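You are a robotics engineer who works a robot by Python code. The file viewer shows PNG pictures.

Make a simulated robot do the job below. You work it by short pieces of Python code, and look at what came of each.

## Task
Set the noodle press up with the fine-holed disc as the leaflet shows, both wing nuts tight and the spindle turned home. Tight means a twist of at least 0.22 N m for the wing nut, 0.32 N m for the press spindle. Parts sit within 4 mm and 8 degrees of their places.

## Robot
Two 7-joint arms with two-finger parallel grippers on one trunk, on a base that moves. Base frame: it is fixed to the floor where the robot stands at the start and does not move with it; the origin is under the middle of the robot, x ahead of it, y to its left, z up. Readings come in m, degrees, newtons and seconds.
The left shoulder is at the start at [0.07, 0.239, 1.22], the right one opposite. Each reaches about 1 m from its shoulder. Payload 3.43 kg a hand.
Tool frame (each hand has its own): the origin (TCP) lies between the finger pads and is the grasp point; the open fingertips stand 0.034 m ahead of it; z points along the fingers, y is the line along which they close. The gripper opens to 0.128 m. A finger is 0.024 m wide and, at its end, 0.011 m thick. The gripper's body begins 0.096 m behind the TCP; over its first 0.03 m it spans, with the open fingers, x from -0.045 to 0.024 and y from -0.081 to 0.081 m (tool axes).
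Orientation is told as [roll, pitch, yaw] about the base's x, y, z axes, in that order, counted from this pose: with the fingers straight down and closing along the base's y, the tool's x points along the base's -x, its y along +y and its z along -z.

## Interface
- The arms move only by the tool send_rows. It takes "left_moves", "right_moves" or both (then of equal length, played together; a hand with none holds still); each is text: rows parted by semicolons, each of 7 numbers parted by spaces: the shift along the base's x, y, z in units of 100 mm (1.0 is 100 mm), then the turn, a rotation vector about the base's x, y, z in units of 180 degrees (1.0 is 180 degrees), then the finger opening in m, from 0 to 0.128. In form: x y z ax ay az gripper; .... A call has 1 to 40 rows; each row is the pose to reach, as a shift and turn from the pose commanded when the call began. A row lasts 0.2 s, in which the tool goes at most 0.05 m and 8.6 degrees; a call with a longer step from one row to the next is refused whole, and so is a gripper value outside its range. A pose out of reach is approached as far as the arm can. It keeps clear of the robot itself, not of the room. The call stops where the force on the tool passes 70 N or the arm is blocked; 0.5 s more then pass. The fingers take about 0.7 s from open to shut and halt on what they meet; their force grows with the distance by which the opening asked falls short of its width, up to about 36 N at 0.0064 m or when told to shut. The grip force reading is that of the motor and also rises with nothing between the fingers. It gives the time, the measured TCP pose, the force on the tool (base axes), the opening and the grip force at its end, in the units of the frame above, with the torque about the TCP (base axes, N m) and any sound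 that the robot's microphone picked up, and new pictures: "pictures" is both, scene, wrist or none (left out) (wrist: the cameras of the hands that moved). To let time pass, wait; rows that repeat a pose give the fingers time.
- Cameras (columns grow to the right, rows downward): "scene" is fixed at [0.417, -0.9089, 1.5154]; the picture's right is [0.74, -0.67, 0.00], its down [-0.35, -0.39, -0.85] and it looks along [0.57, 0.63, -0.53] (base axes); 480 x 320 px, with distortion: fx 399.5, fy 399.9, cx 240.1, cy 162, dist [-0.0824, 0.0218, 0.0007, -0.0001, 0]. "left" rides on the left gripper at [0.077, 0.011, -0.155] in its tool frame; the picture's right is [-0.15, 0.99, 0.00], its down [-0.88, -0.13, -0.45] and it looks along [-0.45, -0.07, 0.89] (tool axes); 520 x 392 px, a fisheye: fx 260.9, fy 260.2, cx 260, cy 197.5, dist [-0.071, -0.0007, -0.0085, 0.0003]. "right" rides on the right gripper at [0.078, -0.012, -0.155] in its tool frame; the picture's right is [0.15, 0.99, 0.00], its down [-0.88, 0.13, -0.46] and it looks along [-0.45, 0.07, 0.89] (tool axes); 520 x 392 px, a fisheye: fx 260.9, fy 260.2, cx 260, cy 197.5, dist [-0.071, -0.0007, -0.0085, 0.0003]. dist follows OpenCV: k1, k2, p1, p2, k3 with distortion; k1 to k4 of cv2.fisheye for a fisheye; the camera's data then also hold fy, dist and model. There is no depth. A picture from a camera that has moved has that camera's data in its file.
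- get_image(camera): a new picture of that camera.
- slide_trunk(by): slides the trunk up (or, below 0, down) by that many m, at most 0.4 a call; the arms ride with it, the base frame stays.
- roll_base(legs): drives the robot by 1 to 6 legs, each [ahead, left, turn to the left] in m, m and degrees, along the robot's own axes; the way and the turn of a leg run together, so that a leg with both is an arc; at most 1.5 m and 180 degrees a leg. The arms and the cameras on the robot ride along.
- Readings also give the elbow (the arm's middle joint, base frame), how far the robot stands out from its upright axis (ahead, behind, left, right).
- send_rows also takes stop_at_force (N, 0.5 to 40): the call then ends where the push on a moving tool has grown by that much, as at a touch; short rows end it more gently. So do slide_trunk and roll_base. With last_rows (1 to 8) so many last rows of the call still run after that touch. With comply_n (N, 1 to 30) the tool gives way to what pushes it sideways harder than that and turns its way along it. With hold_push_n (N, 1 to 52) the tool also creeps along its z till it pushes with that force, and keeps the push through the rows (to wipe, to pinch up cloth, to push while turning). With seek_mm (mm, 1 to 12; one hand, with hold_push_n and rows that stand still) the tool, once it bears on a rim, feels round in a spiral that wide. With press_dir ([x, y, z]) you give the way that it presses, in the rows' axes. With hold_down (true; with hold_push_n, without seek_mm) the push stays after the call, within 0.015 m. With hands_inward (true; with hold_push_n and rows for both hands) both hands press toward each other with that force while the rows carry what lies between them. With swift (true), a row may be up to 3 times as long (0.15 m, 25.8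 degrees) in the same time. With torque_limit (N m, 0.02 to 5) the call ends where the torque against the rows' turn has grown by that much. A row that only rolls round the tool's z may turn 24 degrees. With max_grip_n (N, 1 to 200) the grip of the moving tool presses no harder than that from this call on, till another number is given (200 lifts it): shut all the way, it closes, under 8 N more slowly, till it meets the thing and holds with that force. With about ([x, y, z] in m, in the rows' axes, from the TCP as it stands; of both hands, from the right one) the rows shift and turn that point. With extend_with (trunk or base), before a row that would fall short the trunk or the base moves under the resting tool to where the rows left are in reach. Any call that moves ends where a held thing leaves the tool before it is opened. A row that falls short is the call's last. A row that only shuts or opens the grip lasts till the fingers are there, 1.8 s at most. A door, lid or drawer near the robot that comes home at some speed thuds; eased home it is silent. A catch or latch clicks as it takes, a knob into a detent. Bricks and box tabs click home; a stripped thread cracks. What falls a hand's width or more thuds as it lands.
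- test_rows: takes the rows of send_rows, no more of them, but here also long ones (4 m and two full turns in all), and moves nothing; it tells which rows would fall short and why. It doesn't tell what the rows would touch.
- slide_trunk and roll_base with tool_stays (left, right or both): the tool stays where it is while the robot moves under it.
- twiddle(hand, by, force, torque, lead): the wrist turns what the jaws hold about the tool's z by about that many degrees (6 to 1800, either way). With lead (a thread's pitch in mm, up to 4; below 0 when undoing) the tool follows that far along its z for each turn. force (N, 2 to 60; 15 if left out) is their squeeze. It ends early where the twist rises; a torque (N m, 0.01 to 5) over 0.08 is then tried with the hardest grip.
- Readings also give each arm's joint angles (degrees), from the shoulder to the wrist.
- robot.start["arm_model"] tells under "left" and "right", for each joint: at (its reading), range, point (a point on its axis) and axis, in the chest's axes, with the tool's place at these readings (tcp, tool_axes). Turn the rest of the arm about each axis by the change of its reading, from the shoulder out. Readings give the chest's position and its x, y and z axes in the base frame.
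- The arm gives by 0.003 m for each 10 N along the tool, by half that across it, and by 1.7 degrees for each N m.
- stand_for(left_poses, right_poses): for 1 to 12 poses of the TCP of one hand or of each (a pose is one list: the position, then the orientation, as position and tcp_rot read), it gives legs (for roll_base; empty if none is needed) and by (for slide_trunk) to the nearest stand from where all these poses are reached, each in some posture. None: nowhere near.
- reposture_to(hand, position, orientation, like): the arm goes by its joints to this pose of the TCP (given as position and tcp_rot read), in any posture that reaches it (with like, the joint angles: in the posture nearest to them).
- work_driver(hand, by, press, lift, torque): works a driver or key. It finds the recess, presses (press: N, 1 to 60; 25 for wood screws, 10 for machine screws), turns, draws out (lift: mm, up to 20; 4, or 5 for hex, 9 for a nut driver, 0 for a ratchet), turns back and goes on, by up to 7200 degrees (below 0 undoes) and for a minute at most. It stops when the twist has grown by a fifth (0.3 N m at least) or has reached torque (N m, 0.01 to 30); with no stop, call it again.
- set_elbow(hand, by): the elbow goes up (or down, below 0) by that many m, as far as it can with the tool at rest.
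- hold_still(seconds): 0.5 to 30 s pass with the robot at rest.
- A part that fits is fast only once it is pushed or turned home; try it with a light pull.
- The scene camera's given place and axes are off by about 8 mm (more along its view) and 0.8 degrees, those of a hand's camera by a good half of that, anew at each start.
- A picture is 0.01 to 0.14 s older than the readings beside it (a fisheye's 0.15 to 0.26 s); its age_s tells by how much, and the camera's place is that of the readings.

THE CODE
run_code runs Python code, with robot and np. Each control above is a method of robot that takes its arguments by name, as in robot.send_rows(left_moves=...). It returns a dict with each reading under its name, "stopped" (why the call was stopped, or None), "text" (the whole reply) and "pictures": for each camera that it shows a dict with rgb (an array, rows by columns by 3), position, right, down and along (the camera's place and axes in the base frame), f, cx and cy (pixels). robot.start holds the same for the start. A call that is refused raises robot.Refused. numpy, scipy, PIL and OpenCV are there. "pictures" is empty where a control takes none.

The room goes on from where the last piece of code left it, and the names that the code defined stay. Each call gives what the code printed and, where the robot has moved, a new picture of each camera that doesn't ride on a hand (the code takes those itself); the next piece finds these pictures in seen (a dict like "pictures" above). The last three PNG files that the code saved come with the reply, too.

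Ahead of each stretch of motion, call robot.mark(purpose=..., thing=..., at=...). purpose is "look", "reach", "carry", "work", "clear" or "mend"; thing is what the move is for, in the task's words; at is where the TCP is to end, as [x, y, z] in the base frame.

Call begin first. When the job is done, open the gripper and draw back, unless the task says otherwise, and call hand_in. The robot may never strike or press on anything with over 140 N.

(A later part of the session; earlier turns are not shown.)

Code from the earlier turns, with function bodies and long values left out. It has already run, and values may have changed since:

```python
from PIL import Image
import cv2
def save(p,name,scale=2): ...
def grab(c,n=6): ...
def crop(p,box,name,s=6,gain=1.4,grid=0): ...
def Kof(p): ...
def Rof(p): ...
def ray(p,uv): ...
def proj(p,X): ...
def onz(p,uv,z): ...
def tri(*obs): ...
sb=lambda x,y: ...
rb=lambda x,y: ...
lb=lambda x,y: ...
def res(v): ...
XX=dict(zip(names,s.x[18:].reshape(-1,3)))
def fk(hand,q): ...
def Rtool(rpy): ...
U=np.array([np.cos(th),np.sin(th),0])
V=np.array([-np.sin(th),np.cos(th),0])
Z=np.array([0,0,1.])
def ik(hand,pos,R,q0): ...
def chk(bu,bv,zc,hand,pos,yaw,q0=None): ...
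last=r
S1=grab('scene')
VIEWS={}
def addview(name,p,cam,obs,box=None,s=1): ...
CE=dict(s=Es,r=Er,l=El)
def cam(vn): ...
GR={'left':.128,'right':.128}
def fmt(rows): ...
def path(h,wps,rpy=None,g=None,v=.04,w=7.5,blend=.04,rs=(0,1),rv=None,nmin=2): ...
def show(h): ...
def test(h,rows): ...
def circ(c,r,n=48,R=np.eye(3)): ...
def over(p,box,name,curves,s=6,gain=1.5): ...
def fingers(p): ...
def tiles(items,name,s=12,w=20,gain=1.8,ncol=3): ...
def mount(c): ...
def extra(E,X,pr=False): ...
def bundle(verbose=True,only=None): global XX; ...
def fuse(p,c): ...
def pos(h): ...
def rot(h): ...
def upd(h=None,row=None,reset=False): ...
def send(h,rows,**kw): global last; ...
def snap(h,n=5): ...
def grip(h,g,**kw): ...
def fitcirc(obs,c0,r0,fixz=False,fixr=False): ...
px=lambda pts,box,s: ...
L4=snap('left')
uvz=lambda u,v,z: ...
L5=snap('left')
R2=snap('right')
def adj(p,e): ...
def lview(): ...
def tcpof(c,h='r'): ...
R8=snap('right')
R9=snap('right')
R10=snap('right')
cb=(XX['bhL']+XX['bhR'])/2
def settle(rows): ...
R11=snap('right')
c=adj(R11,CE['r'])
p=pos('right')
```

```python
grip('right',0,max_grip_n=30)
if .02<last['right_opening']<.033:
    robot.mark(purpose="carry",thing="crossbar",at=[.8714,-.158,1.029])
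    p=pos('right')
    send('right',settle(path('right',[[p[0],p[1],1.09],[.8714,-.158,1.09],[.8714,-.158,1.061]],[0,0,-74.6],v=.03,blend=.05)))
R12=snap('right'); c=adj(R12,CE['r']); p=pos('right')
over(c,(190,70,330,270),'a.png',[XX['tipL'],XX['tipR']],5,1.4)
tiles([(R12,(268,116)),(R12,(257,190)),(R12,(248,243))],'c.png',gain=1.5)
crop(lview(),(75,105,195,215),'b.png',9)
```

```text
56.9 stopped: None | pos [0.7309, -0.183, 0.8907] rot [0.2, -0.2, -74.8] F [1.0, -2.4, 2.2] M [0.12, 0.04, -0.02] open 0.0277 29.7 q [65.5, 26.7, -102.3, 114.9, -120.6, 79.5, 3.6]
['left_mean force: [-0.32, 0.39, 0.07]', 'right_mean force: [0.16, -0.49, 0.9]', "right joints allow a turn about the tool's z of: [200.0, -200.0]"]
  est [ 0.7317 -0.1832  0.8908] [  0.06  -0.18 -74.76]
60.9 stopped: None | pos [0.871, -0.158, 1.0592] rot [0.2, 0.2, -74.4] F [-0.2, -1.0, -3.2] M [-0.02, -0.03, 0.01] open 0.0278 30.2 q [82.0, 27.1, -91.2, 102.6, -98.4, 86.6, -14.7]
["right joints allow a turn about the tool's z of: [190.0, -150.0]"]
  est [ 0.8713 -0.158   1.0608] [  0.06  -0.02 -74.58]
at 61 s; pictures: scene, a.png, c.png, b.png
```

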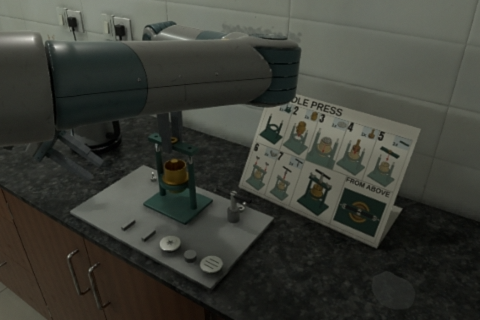

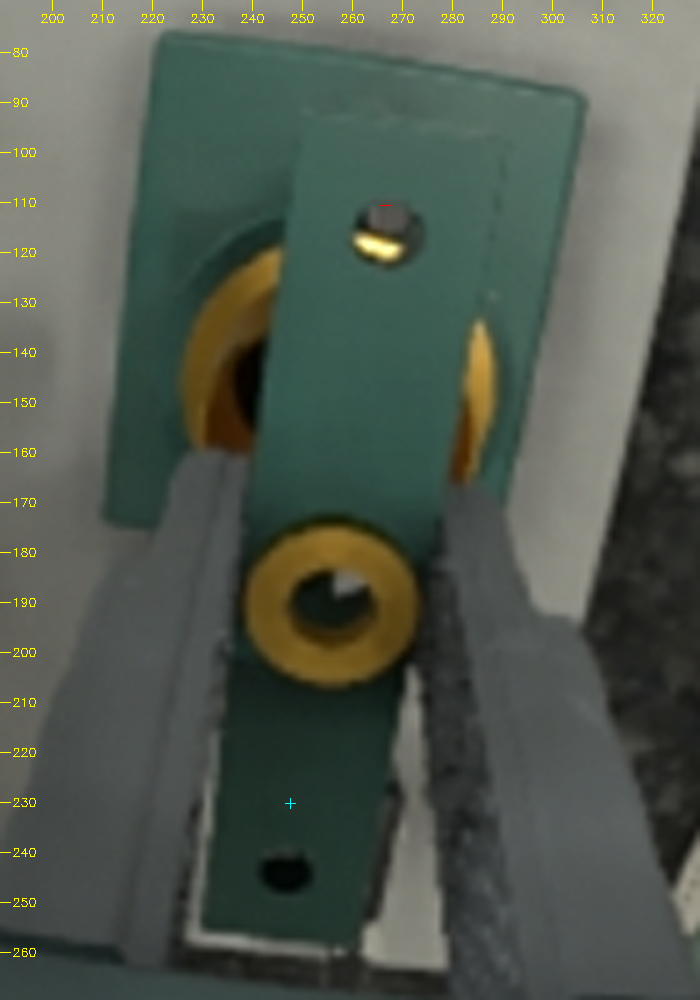

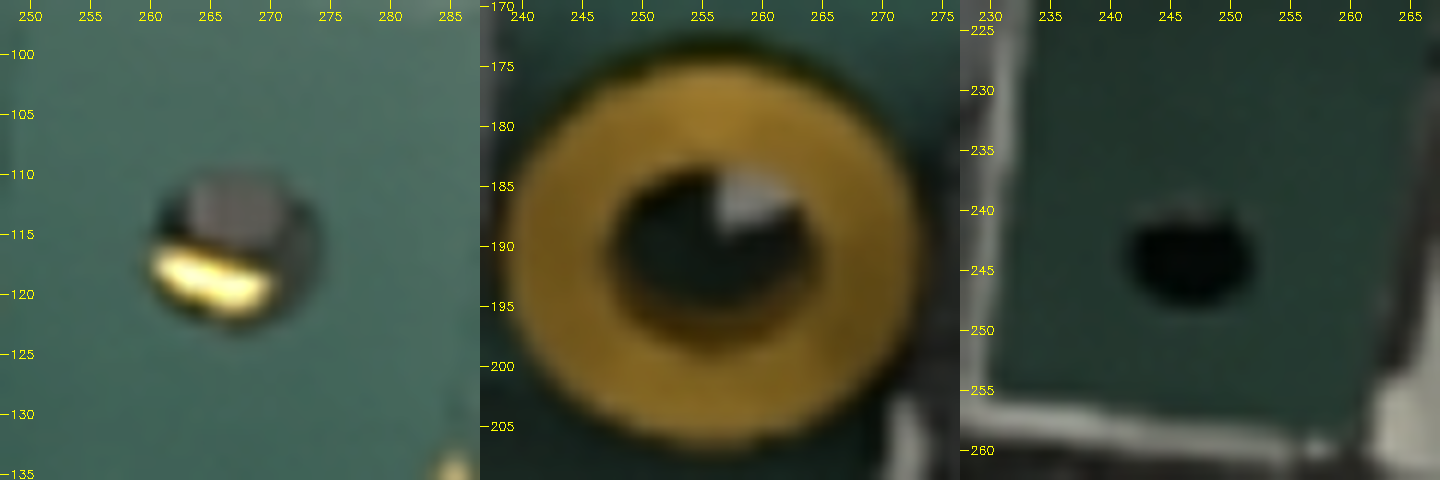

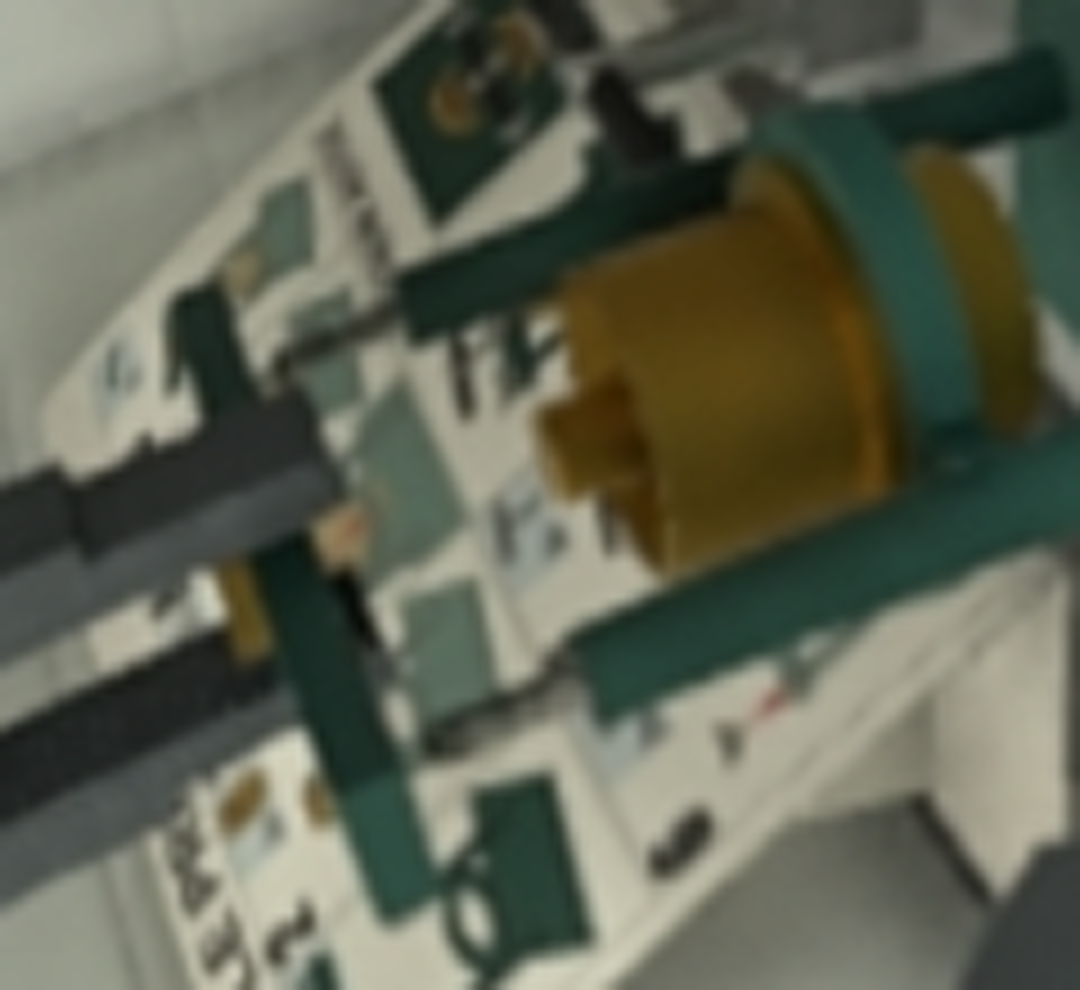

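```python
UV=np.array([U,V,Z]).T
zt_=p[2]-.0183
hL=onz(c,(267,116.4),zt_);hR=onz(c,(246.7,243.6),zt_); sL=onz(c,(267,112),XX['tipL'][2])
print('holes',hL@UV,hR@UV,'stud seen',sL@UV,'map',XX['tipL']@UV,XX['tipR']@UV,proj(c,XX['tipL']))
for n,q in dict(bFL=(160,30),bBL=(587,92),bFR=(102,523)).items(): print(n,(onz(c,px(q,(190,70),5),XX[n][2])-XX[n])@UV)
print('hole dia',np.linalg.norm(onz(c,(259.7,116.4),zt_)-onz(c,(274.4,116.4),zt_)))
```

```text
holes [ 0.7991 -0.3282  1.0425] [ 0.7997 -0.4366  1.0425] stud seen [ 0.7996 -0.3277  1.0244] map [ 0.7992 -0.3268  1.0244] [ 0.7996 -0.4351  1.0245] [266.6776 110.6851]
bFL [-0.0006 -0.0004  0.    ]
bBL [-0.0003 -0.0004  0.    ]
bFR [-0.0016 -0.003   0.    ]
hole dia 0.010013166073807638
at 61 s; pictures: none, as the robot has not moved
```

```python
p=pos('right'); d=.0002*U+.0006*V
send('right',path('right',[p+d-[0,0,.004],p+d-[0,0,.040]],v=.005),stop_at_force=7)
R13=snap('right'); c=adj(R13,CE['r']); p=pos('right')
over(c,(190,70,330,270),'a.png',[XX['tipL'],XX['tipR']],5,1.4)
crop(lview(),(75,105,195,215),'b.png',9)
```

```text
63.5 stopped: stopped in row 10 (right hand): the force on the tool changed by as much as was asked; the commanded pose now lies on the row's line, as far along as the tool got | pos [0.8722, -0.1577, 1.0287] rot [0.1, -0.1, -74.6] F [-1.2, -1.7, -2.5] M [0.01, 0.02, -0.09] open 0.0278 29.9 q [79.5, 26.8, -92.4, 101.0, -100.9, 84.8, -15.3]
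["right joints allow a turn about the tool's z of: [190.0, -150.0]", "stopped in row 10 (right hand): the force on the tool changed by as much as was asked; the commanded pose now lies on the row's line, as far along as the tool got"]
  est [ 0.8723 -0.1575  1.0292] [  0.09  -0.08 -74.56]
at 63 s; pictures: scene, a.png, b.png
```

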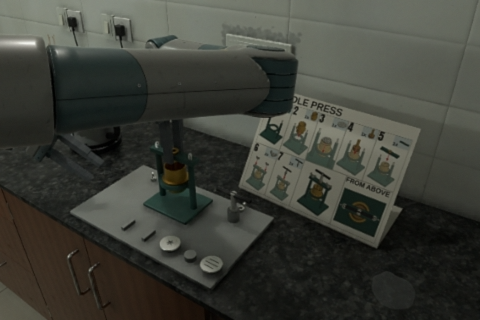

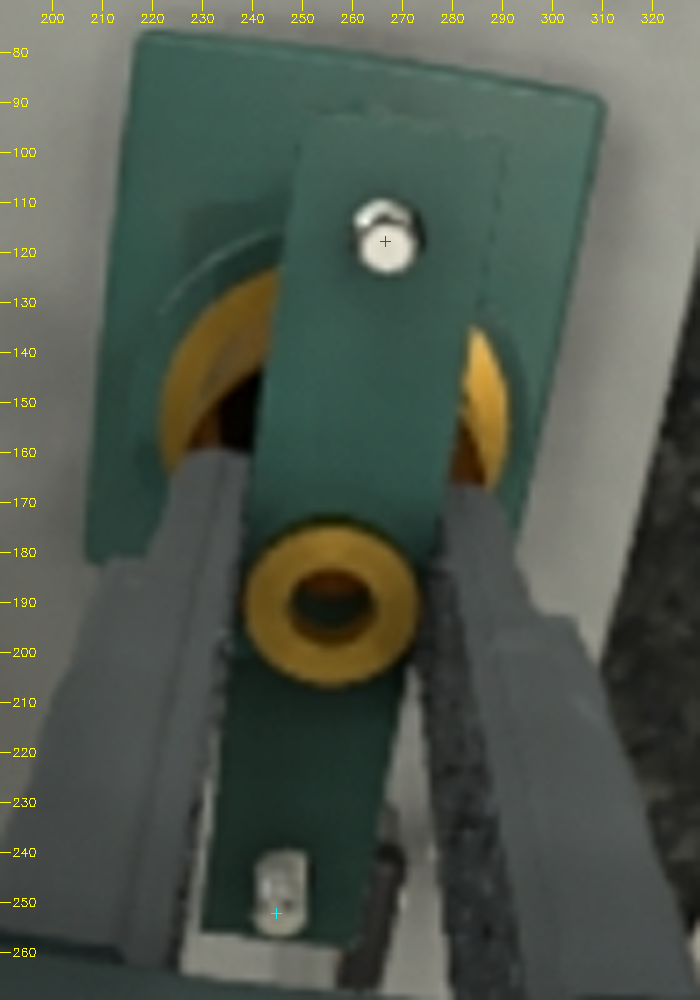

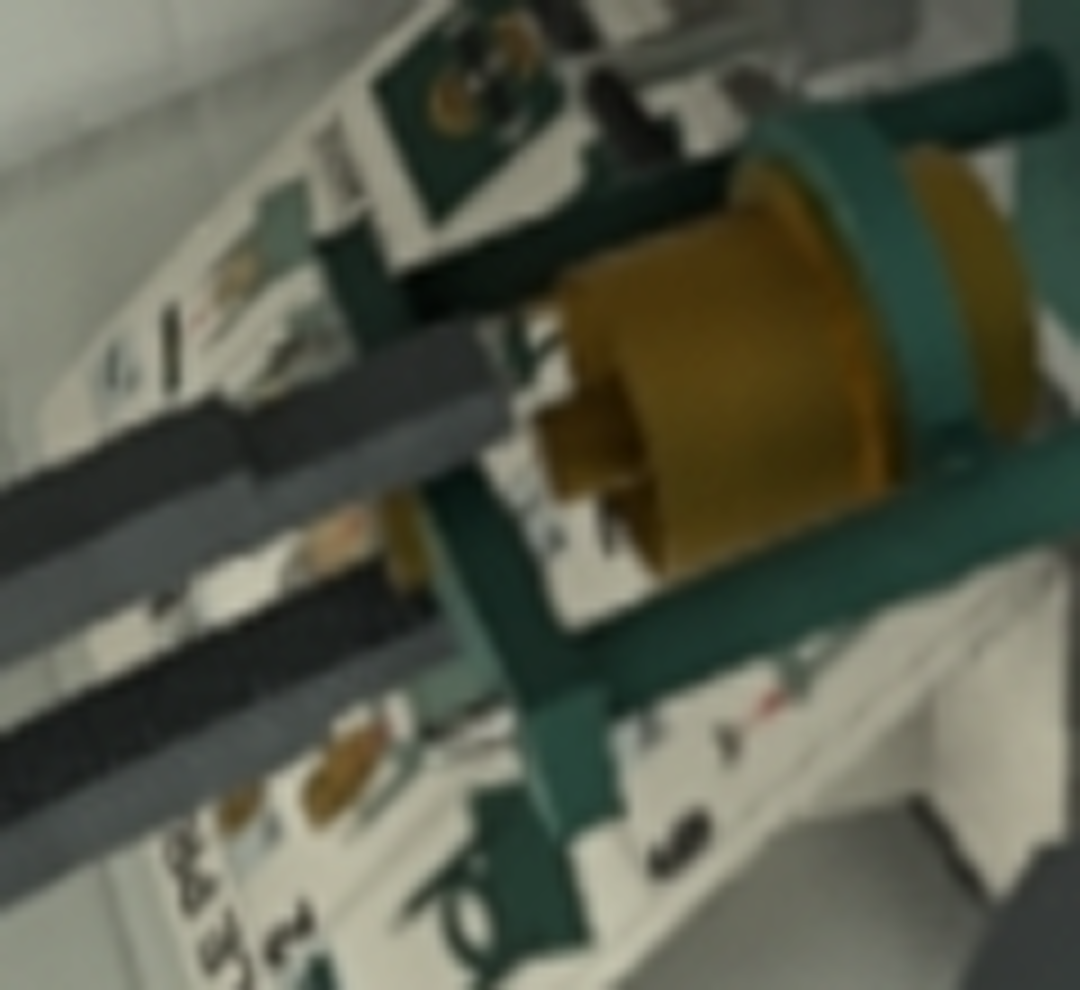

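```python
def ortho(p,c,z,half=.03,n=480):
    g=np.linspace(-half,half,n); A,Bq=np.meshgrid(g,g)
    X=np.r_[c[:2],z]+A.reshape(-1,1)*U-Bq.reshape(-1,1)*V
    q=proj(p,X).reshape(n,n,2).astype(np.float32)
    im=np.clip(cv2.remap(p['rgb'],q[...,0],q[...,1],cv2.INTER_CUBIC)*1.4,0,255).astype(np.uint8)
    cv2.drawMarker(im,(n//2,n//2),(255,0,0),0,10); return im
c13=adj(R13,CE['r'])
ims=[[ortho(p,XX['nutL'],.866) for p in (cam('R4'),c13,adj(R12,CE['r']))],[ortho(p,XX['nutR'],.8587) for p in (cam('R8'),cam('R4'),cam('R1'))]]
Image.fromarray(np.vstack([np.hstack(r) for r in ims])).save('a.png')
tiles([(L5,(255,203)),(lview(),(255,203)),(L4,(142,89)),(R8,(343,168)),(R2,(502,228)),(S1,(270,153))],'b.png',gain=1.5)
```

```text
at 63 s; pictures: a.png, b.png
```

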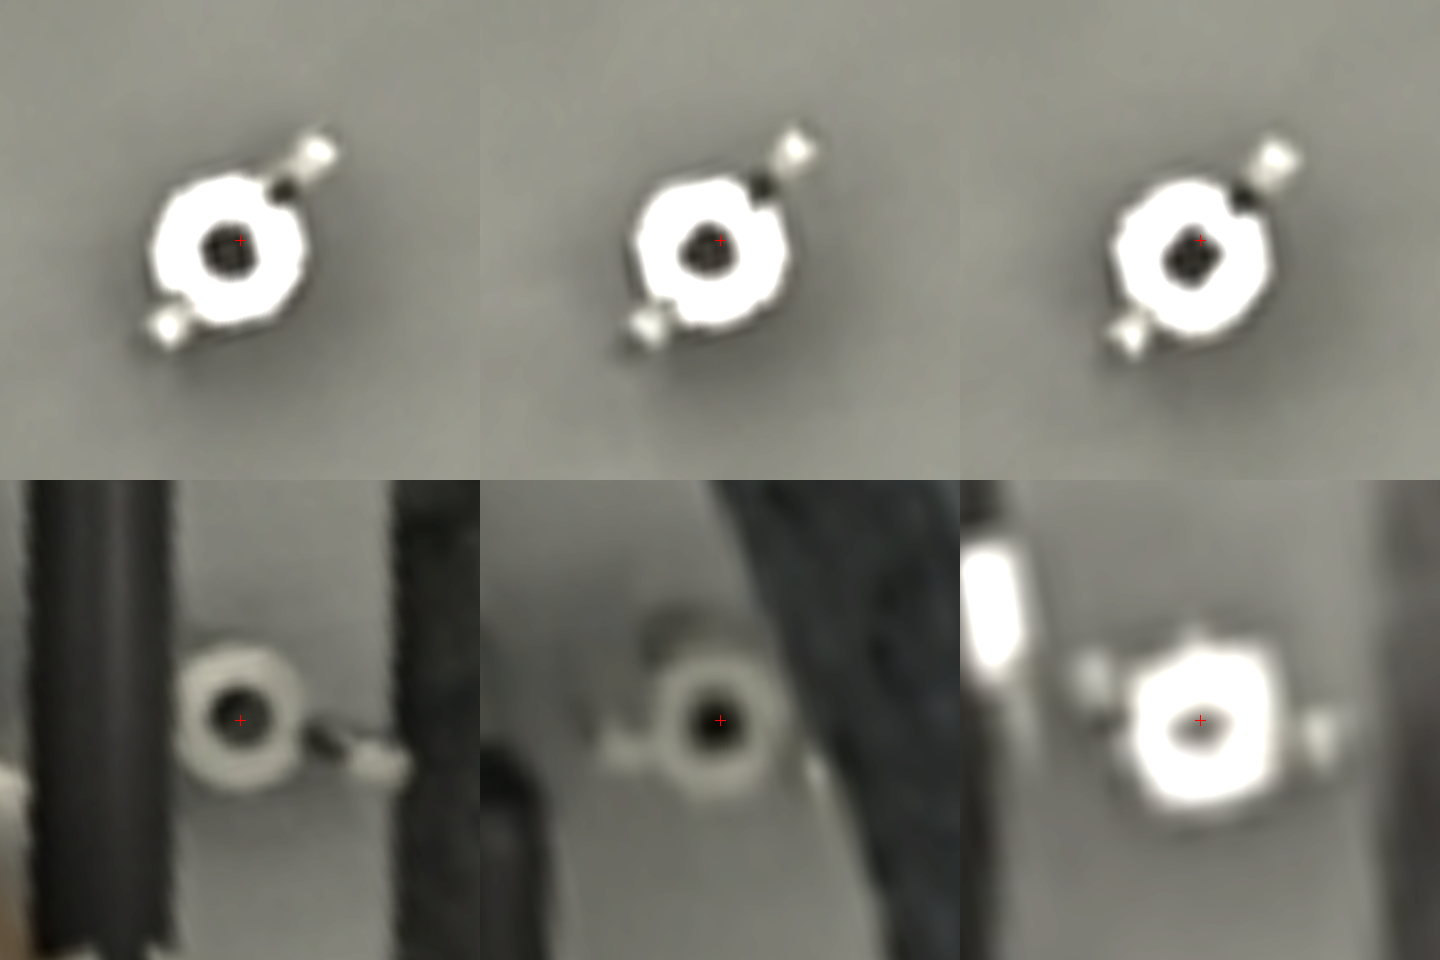

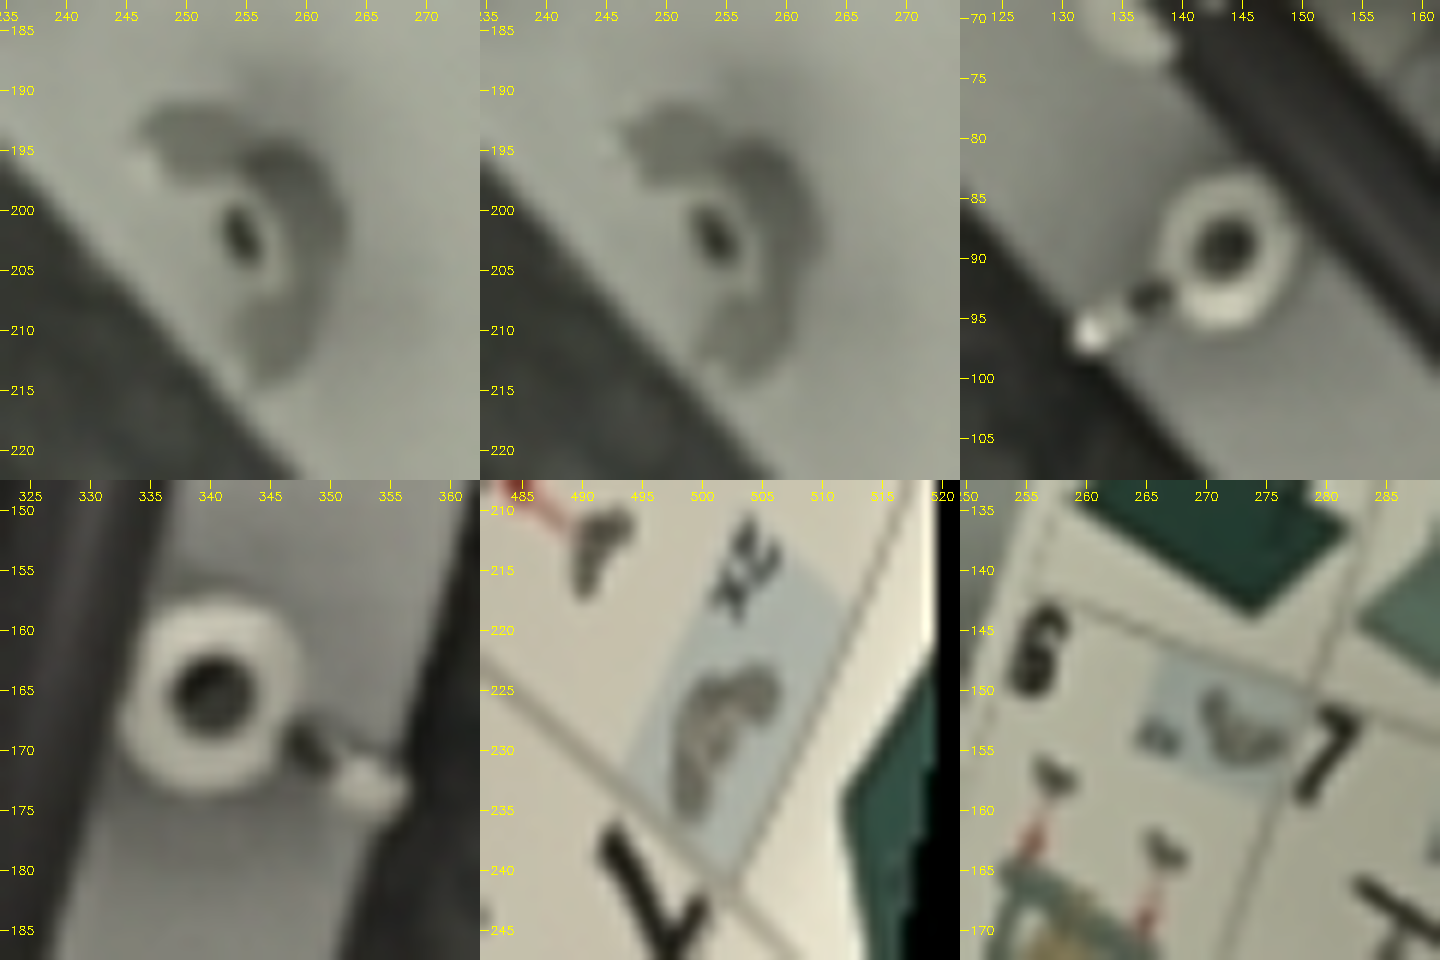

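```python
robot.mark(purpose="clear",thing="crossbar",at=[.872,-.158,1.08])
grip('right',.038)
n=XX['nutL']; p=pos('right')
robot.mark(purpose="reach",thing="wing nut",at=[n[0],n[1],.883])
rows=settle(path('right',[[p[0],p[1],1.09],[n[0],n[1],1.09],[n[0],n[1],.91]],[0,0,-100],.036,v=.03,blend=.035,rs=(.15,.6)))
test('right',rows); send('right',rows)
R14=snap('right'); c=adj(R14,CE['r']); p=pos('right')
over(c,(205,120,305,220),'a.png',fingers(c)+[circ(np.r_[p[:2],n[2]],.009),circ(np.r_[p[:2],n[2]],.004)],9,1.3)
over(lview(),(205,160,305,250),'b.png',fingers(c),9)
```

```text
64.8 stopped: None | pos [0.8723, -0.1587, 1.0285] rot [0.1, -0.1, -74.5] F [0.3, 0.4, -0.1] M [0.05, -0.04, 0.01] open 0.0378 0.1 q [79.5, 26.9, -92.4, 101.0, -100.9, 84.7, -15.4]
['left_mean force: [0.04, -0.04, 0.0]', 'right_mean force: [0.0, 0.0, -0.56]', "right joints allow a turn about the tool's z of: [190.0, -150.0]"]
  est [ 0.8722 -0.158   1.0291] [  0.11  -0.07 -74.54]
every row is in reach
68.4 stopped: None | pos [0.8806, -0.0152, 0.9087] rot [0.0, 0.2, -99.9] F [0.2, 0.0, -0.2] M [-0.04, -0.01, 0.0] open 0.0378 0.1 q [70.6, 5.2, -95.3, 70.7, -106.6, 76.9, 3.3]
["right joints allow a turn about the tool's z of: [200.0, -170.0]"]
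  est [ 0.8812 -0.0146  0.9096] [  0.01   0.07 -99.98]
at 68 s; pictures: scene, a.png, b.png
```

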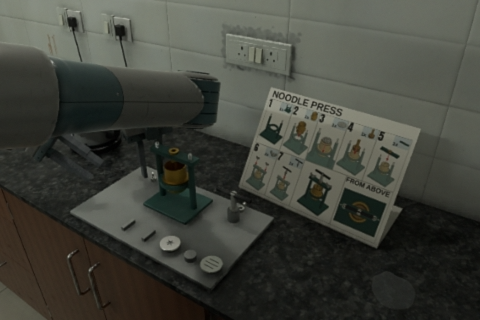

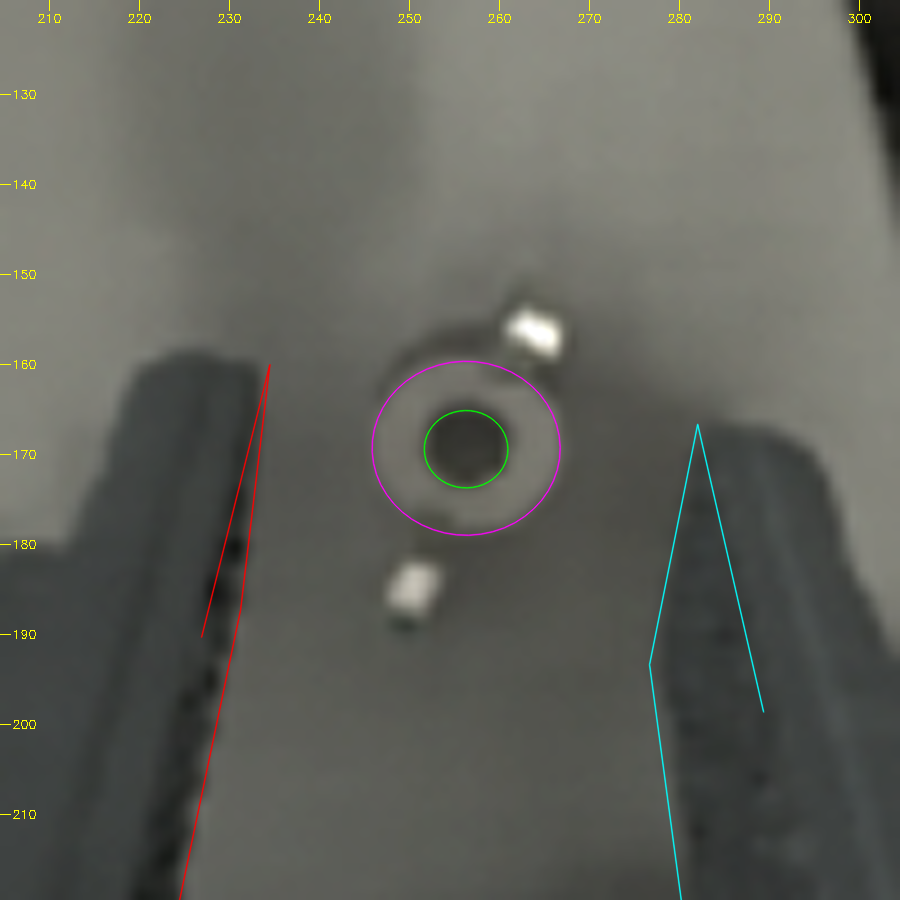

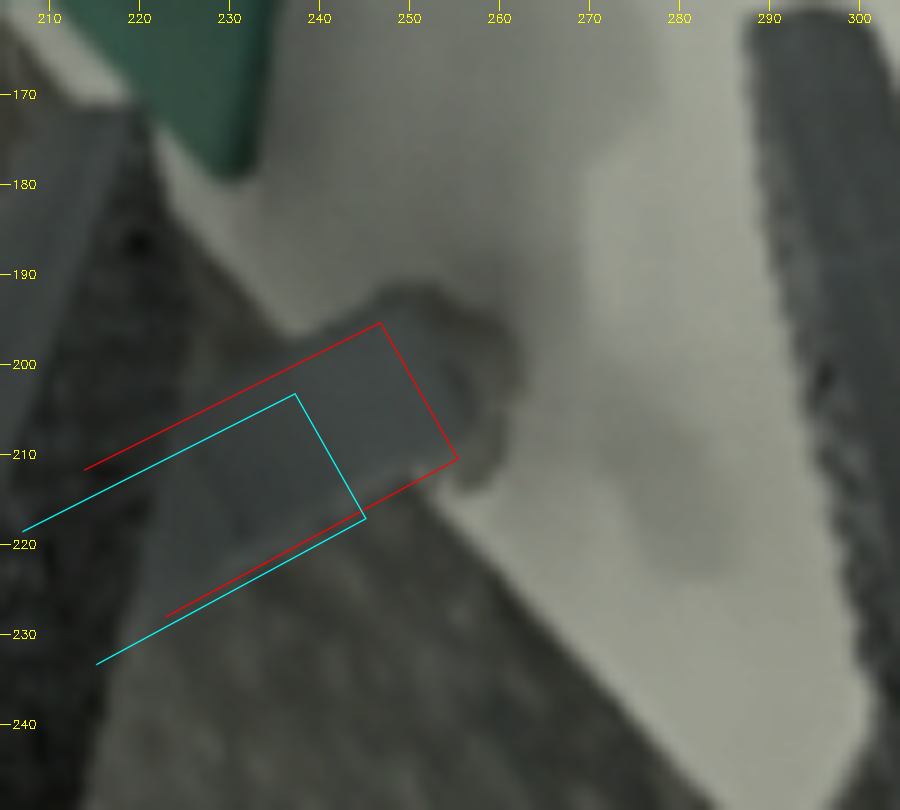

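```python
p=pos('right')
send('right',path('right',[[p[0],p[1],.8842]],[0,0,-100],.028,v=.015))
grip('right',0,max_grip_n=200)
R15=snap('right'); c=adj(R15,CE['r']); p=pos('right')
over(c,(220,140,295,215),'a.png',fingers(c)+[circ(np.r_[p[:2],n[2]],.009),circ(np.r_[p[:2],n[2]],.004)],12,1.8)
sL=np.array([.7994,-.3270,1.0245])@UV.T; sR=np.array([.7998,-.4352,1.0245])@UV.T
rows=settle(path('right',[[p[0],p[1],1.11],[sL[0],sL[1],1.11],[sL[0],sL[1],1.067]],rv=[0,0,179],v=.02,w=8.4,blend=.03,rs=(.3,.95)))
print(len(rows)); test('right',rows[:40])
```

```text
69.3 stopped: None | pos [0.8822, -0.0151, 0.8859] rot [0.0, 0.2, -99.9] F [-0.3, 0.8, 5.5] M [-0.08, 0.08, -0.02] open 0.0281 0.0 q [68.8, 4.3, -96.0, 67.6, -107.4, 75.1, 1.8]
["right joints allow a turn about the tool's z of: [200.0, -170.0]"]
  est [ 0.8812 -0.0149  0.8847] [  0.     0.07 -99.94]
69.9 stopped: None | pos [0.8821, -0.0146, 0.8859] rot [0.0, 0.1, -99.9] F [-0.4, -0.8, 7.5] M [0.02, 0.02, 0.02] open 0.0161 36.2 q [68.8, 4.3, -96.0, 67.6, -107.4, 75.1, 1.8]
['left_mean force: [-0.18, 0.08, 0.2]', 'right_mean force: [0.0, -0.42, 7.03]', "right joints allow a turn about the tool's z of: [200.0, -170.0]"]
  est [ 0.8812 -0.0149  0.885 ] [ -0.    0.1 -99.9]
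41
every row is in reach
at 70 s; pictures: scene, a.png
```

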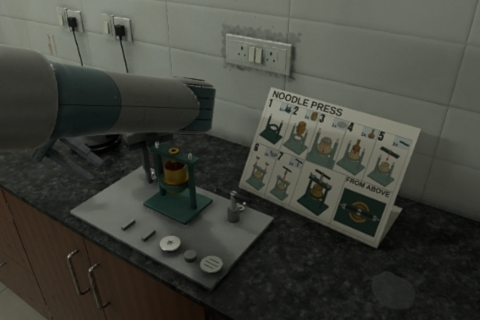

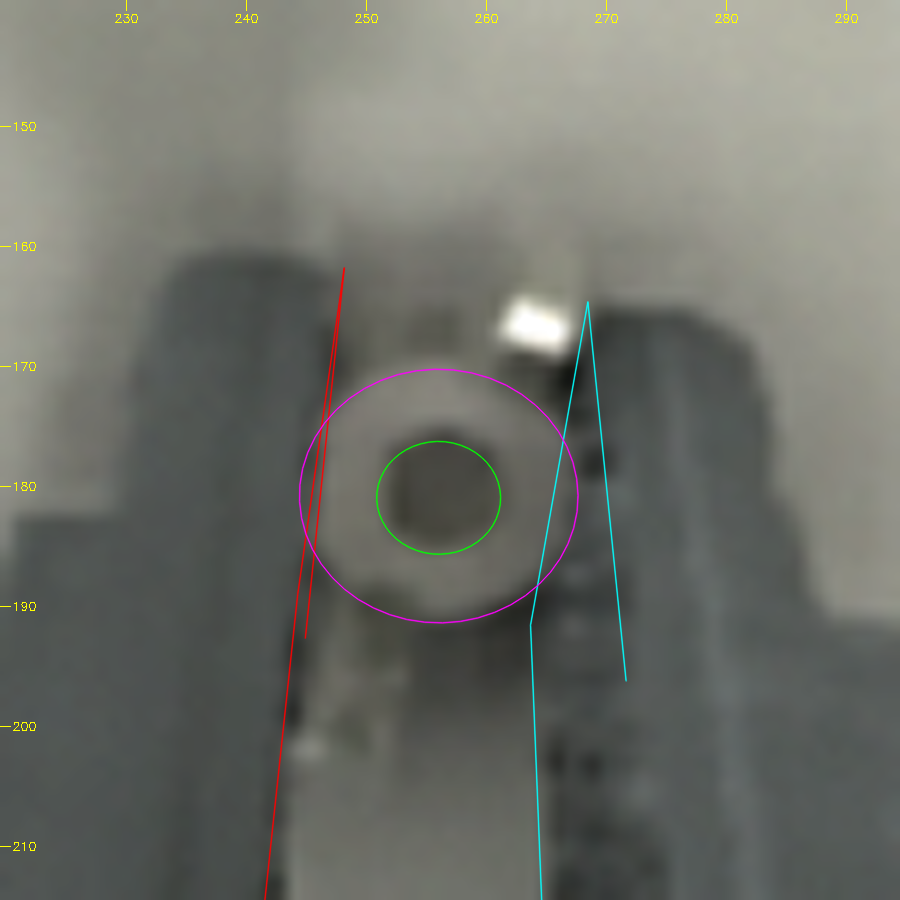

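```python
robot.mark(purpose="carry",thing="wing nut",at=[sL[0],sL[1],1.057])
rows=settle(path('right',[[p[0],p[1],1.10],[sL[0],sL[1],1.10],[sL[0],sL[1],1.068]],rv=[0,0,178],v=.02,w=8.5,blend=.03,rs=(.2,1)))
print(len(rows)); send('right',rows)
R16=snap('right'); c=adj(R16,CE['r']); p=pos('right')
over(c,(120,0,380,230),'a.png',[circ(p-[0,0,.0268],.004),sL,sR,XX['bFL'],XX['bFR'],XX['bBR'],XX['bBL']],4,1.5)
over(lview(),(75,145,165,225),'b.png',fingers(c)+[sL],11)
```

```text
36
77.3 stopped: None | pos [0.8569, -0.1057, 1.0669] rot [0.1, 0.1, 77.9] F [0.0, -0.2, 0.0] M [0.01, -0.02, -0.05] open 0.0161 35.8 q [85.5, 20.1, -95.0, 98.7, -95.3, 84.2, -163.7]
["right joints allow a turn about the tool's z of: [340.0, 0.0]"]
  est [ 0.8569 -0.1061  1.0677] [ 0.01  0.09 78.06]
at 77 s; pictures: scene, a.png, b.png
```

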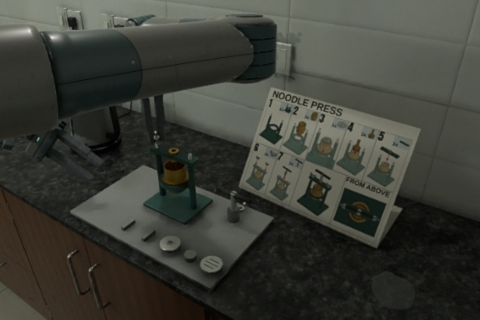

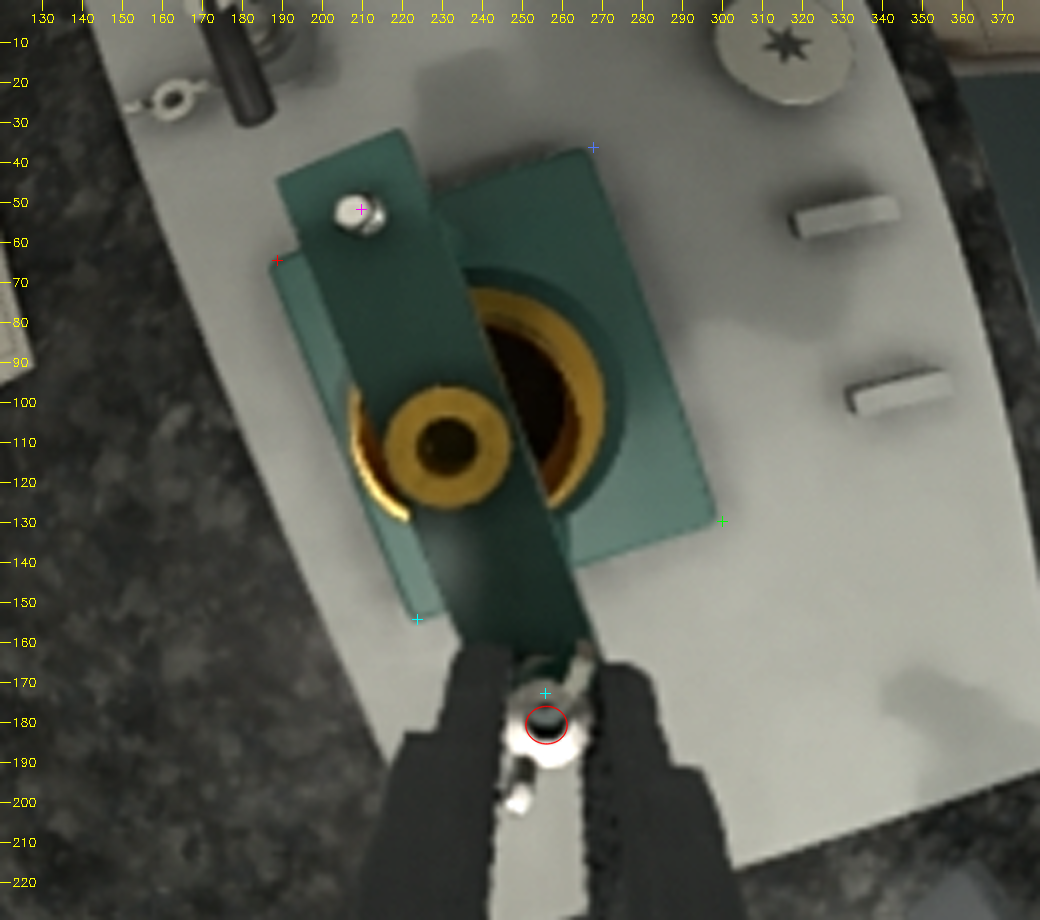

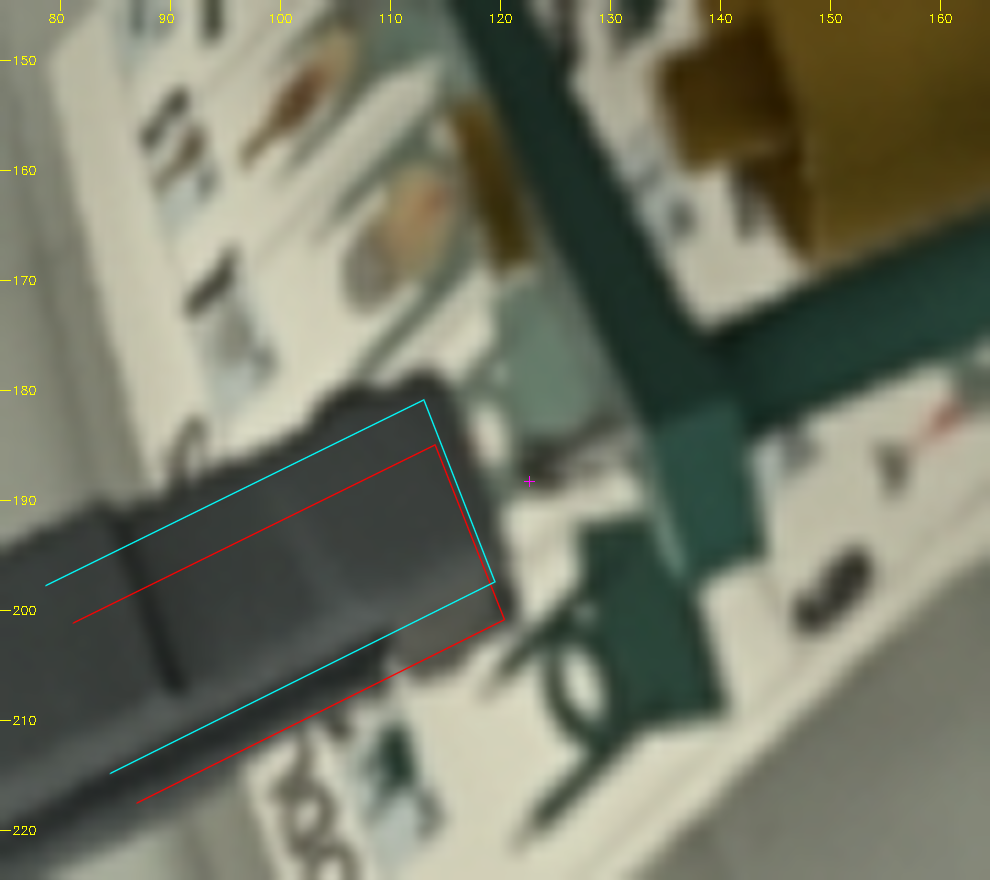

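```python
addview('R13',R13,'r',dict(tipL=(386,247),tipR=(278,918),bFL=(138,29),bBL=(608,98),bFR=(84,561),bush2=(332,606)),(190,70),5)
addview('R16',R16,'r',dict(tipR=(352,212),bFL=(717,521),bFR=(586,145),bBR=(268,264),bBL=(411,622),bush2=(447,447),nutR=(173,99),star=(786,45)),(120,0),4)
addview('R14',R14,'r',dict(nutL=(466,446)),(205,120),9)
bundle(only=['tipL','tipR','bush2','nutL','nutR','tFL','bFL'])
c=cam('R16'); t=tcpof(c); print(t@UV,pos('right')@UV)
for v in ['R2','R3','R4','R7','R8','R13','R14']: print(v,(tcpof(cam(v))-VIEWS[v][0]['tcp'])@UV)
over(c,(235,155,280,205),'a.png',[circ(t-[0,0,.0268],.004),circ(XX['tipL'],.0033)],18,1.2)
```

```text
S rms 0.28 {} [ 0.3 -0.1 -0.   0.1 -0.1 -0.3]
R0 rms 0.19 {} [-1.   0.2 -1.   0.1 -0.1 -0.1]
L0 rms 0.28 {} [ 1.1  0.9  0.3 -0.  -0.  -0.2]
R1 rms 0.27 {'bBR': array([-1. ,  0.1])} [ 0.1  0.3  0.  -0.1  0.1  0.4]
L1 rms 0.32 {'barrelT': array([-0.3, -0.9])} [ 0.   1.   0.6 -0.9 -0.  -0.9]
L2 rms 0.34 {'nutL': array([-1.1, -0. ])} [-1.7 -1.3 -0.6 -0.2 -2.   1.4]
L3 rms 0.32 {} [ 0.2 -0.5 -1.7  0.5  1.  -0.2]
L4 rms 0.22 {} [-0.9 -0.8  0.1 -0.  -0.2 -0.9]
L5 rms 0.35 {} [0.9 0.4 0.  0.1 0.4 0. ]
R2 rms 0.41 {'bFR': array([-1.4,  0.5]), 'tipR': array([ 0.9, -0.5])} [ 0.1 -1.  -0.9 -0.4  0.3  0.6]
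R3 rms 0.22 {} [ 0.1  0.2 -0.6 -0.4 -0.  -0.2]
R4 rms 0.32 {} [-0.3 -1.5 -1.   0.7  0.2 -2. ]
R7 rms 0.3 {} [ 0.3 -0.4  0.6  0.8 -0.6 -0.1]
R8 rms 0.06 {} [ 0.2  0.  -0.1 -0.2  0.1  0.2]
R13 rms 0.19 {} [-0.1 -0.7  0.5 -0.1  0.3  0.3]
R16 rms 0.21 {} [ 1.2 -0.4  0.2  0.1  0.7  1.8]
R14 rms 0.03 {} [ 0.3  0.1  0.  -0.1  0.2  0. ]
s [ 6.5 -1.5 -0.1  3.8 -3.3 -8.5 -1.9  0.   0.5] [2.6 2.7 4.4 3.8 3.6 2.3 4.2 2.8 2.8]
r [  1.4  -2.5  -4.5 -11.3   5.9   0.1   0.4  -2.4  -0.9] [0.3 0.4 0.8 2.3 2.5 1.4 2.2 2.1 2.1]
l [  3.4  -4.1  -2.4 -10.7   1.3  -2.9  -2.9   1.6  -0.4] [0.4 0.4 0.7 2.3 2.5 1.4 1.9 2.  2. ]
tipL [ 0.857  -0.1058  1.0246] uv 0.7993 -0.3268 [0.4 0.4 0.6]
tipR [ 0.8859 -0.2101  1.0245] uv 0.7998 -0.435 [0.4 0.4 0.6]
bush2 [ 0.8725 -0.1586  1.0163] uv 0.8004 -0.3818 [0.4 0.4 1.1]
nutL [ 0.8817 -0.0145  0.8588] uv 0.8471 -0.2451 [0.5 0.5 0.8]
nutR [ 0.9811 -0.2899  0.8588] uv 0.8707 -0.537 [0.6 0.5 0.9]
tFL [0.6335 0.0109 0.8471] uv 0.6142 -0.1556 [0.6 0.6 0.8]
bFL [ 0.7948 -0.1029  0.8585] uv 0.7401 -0.3077 [0.4 0.4 0.8]
[ 0.7978 -0.3268  1.0673] [ 0.7992 -0.327   1.0677]
R2 [-0.0001  0.0012  0.0004]
R3 [0.0001 0.0001 0.0006]
R4 [-0.0006  0.0018  0.0002]
R7 [ 0.0002  0.0002 -0.0008]
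R8 [0.0002 0.     0.0001]
R13 [-0.0001  0.0003 -0.0007]
R14 [ 0.0003 -0.0002  0.0001]
at 77 s; pictures: a.png
```

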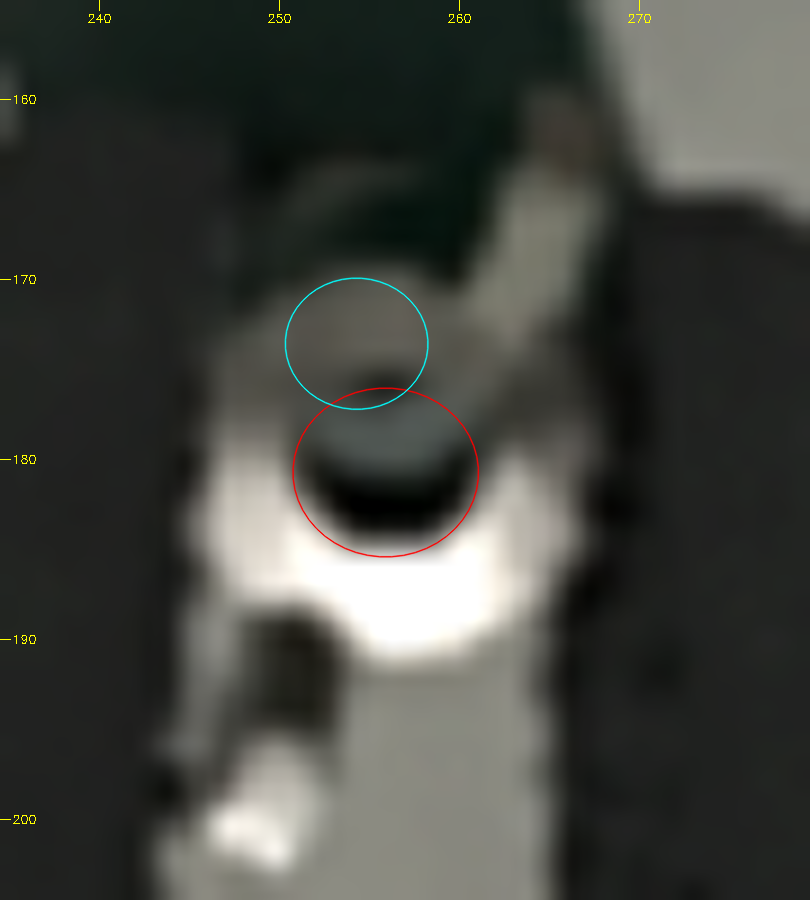

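```python
p=pos('right'); d=.0011*U-.0003*V
send('right',path('right',[p+d-[0,0,.003],p+d-[0,0,.018]],v=.0025),stop_at_force=4)
R17=snap('right'); c=adj(R17,CE['r']); p=pos('right')
over(c,(190,35,300,215),'a.png',[circ(p-[0,0,.0268],.004),XX['tipL'],XX['tipR'],XX['bush2']],6,1.2)
over(lview(),(75,145,165,225),'b.png',fingers(c)+[sL],11)
```

```text
79.6 stopped: stopped in row 9 (right hand): the force on the tool changed by as much as was asked; the commanded pose now lies on the row's line, as far along as the tool got | pos [0.8577, -0.1051, 1.0523] rot [0.1, 0.0, 78.0] F [0.3, 1.3, 0.0] M [0.04, 0.05, 0.08] open 0.016 36.0 q [84.5, 20.0, -95.5, 98.2, -96.3, 83.3, -164.0]
["right joints allow a turn about the tool's z of: [340.0, 0.0]", "stopped in row 9 (right hand): the force on the tool changed by as much as was asked; the commanded pose now lies on the row's line, as far along as the tool got"]
  est [ 0.8575 -0.1049  1.053 ] [ 0.14  0.01 77.98]
at 80 s; pictures: scene, a.png, b.png
```

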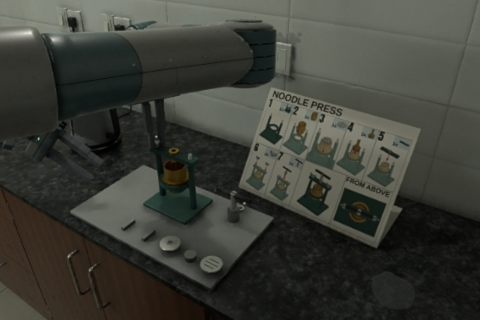

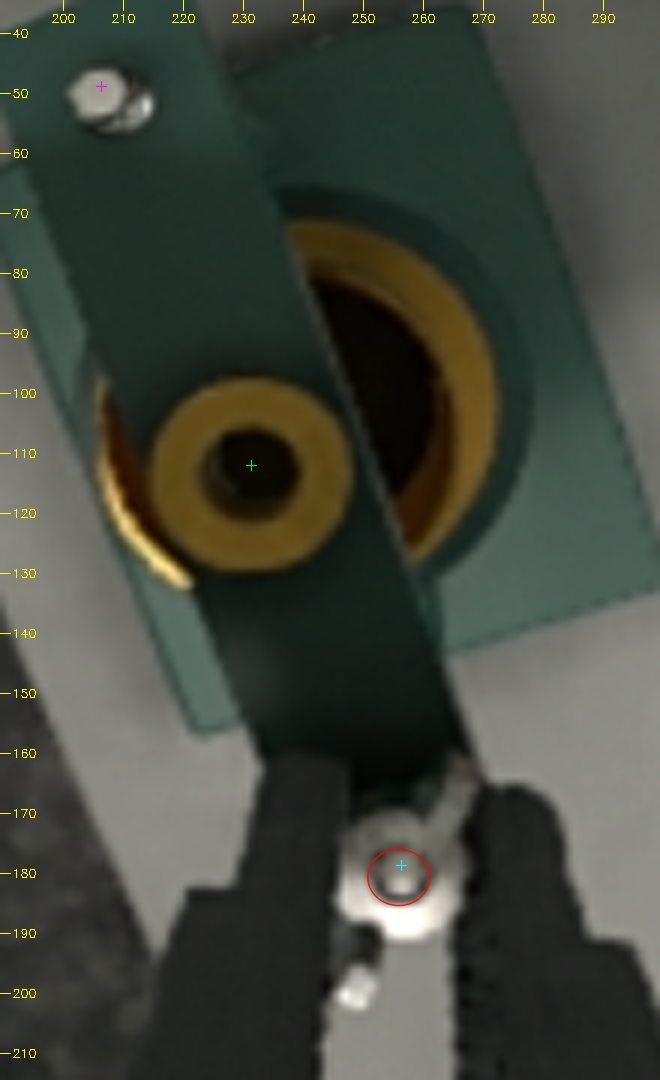

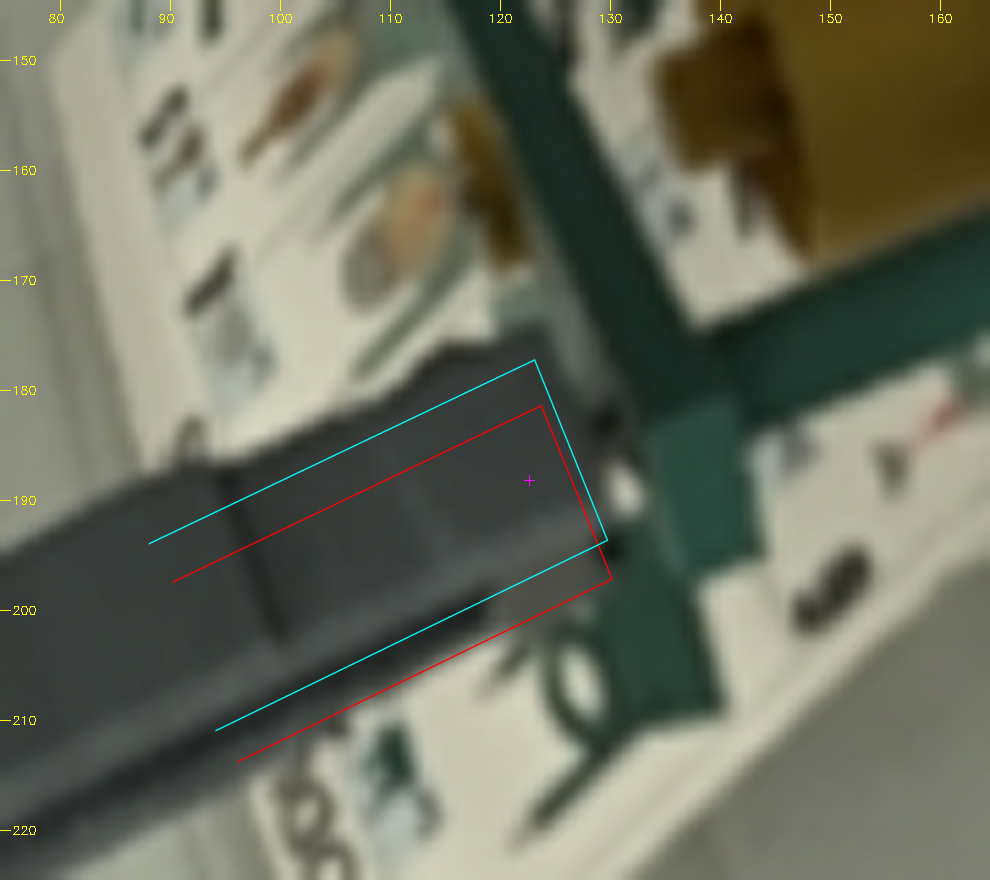

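```python
def roll(h,deg,g=None,dz=0,step=23.5):
    n=int(np.ceil(abs(deg)/step)); ax=rot(h).apply([0,0,1]); ax=np.array([0,0,1.]); g=GR[h] if g is None else g
    return np.array([np.r_[0,0,dz*10*k/n,ax*deg*k/n/180,g] for k in range(1,n+1)])
robot.mark(purpose="work",thing="wing nut",at=[sL[0],sL[1],1.049])
send('right',roll('right',-164),hold_push_n=4,torque_limit=.2)
if not last['stopped'] and np.hypot(*last['right_wrist_force'][:2])<6:
    send('right',roll('right',-168),hold_push_n=4,torque_limit=.2)
def look():
    global c,p,RR
    RR=snap('right'); c=adj(RR,CE['r']); p=pos('right')
    over(c,(150,60,370,270),'a.png',[circ(p-[0,0,.0268],.004),XX['tipL'],XX['tipR'],XX['bush2'],XX['bFL'],XX['bFR'],XX['bBR'],XX['bBL']],5,1.3)
    over(lview(),(75,105,195,215),'b.png',fingers(c),8)
look()
```

```text
82.2 stopped: None | pos [0.8568, -0.1069, 1.0531] rot [-0.1, -0.1, -85.9] F [-1.2, -1.7, 3.2] M [-0.02, 0.03, 0.01] open 0.0162 35.4 q [78.1, 20.3, -86.8, 98.2, -101.3, 90.6, -1.4]
["right joints allow a turn about the tool's z of: [180.0, -170.0]"]
  est [ 0.8577 -0.1068  1.0524] [ -0.06  -0.07 -85.9 ]
84.8 stopped: None | pos [0.8567, -0.1064, 1.0518] rot [0.0, 0.0, 106.4] F [-0.4, 1.5, 2.4] M [0.0, -0.09, 0.0] open 0.0162 35.9 q [67.4, 18.3, -71.9, 98.3, -110.4, 102.7, 163.0]
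["right joints allow a turn about the tool's z of: [10.0, -340.0]"]
  est [ 0.8567 -0.1055  1.0521] [  0.    -0.06 106.33]
at 85 s; pictures: scene, a.png, b.png
```

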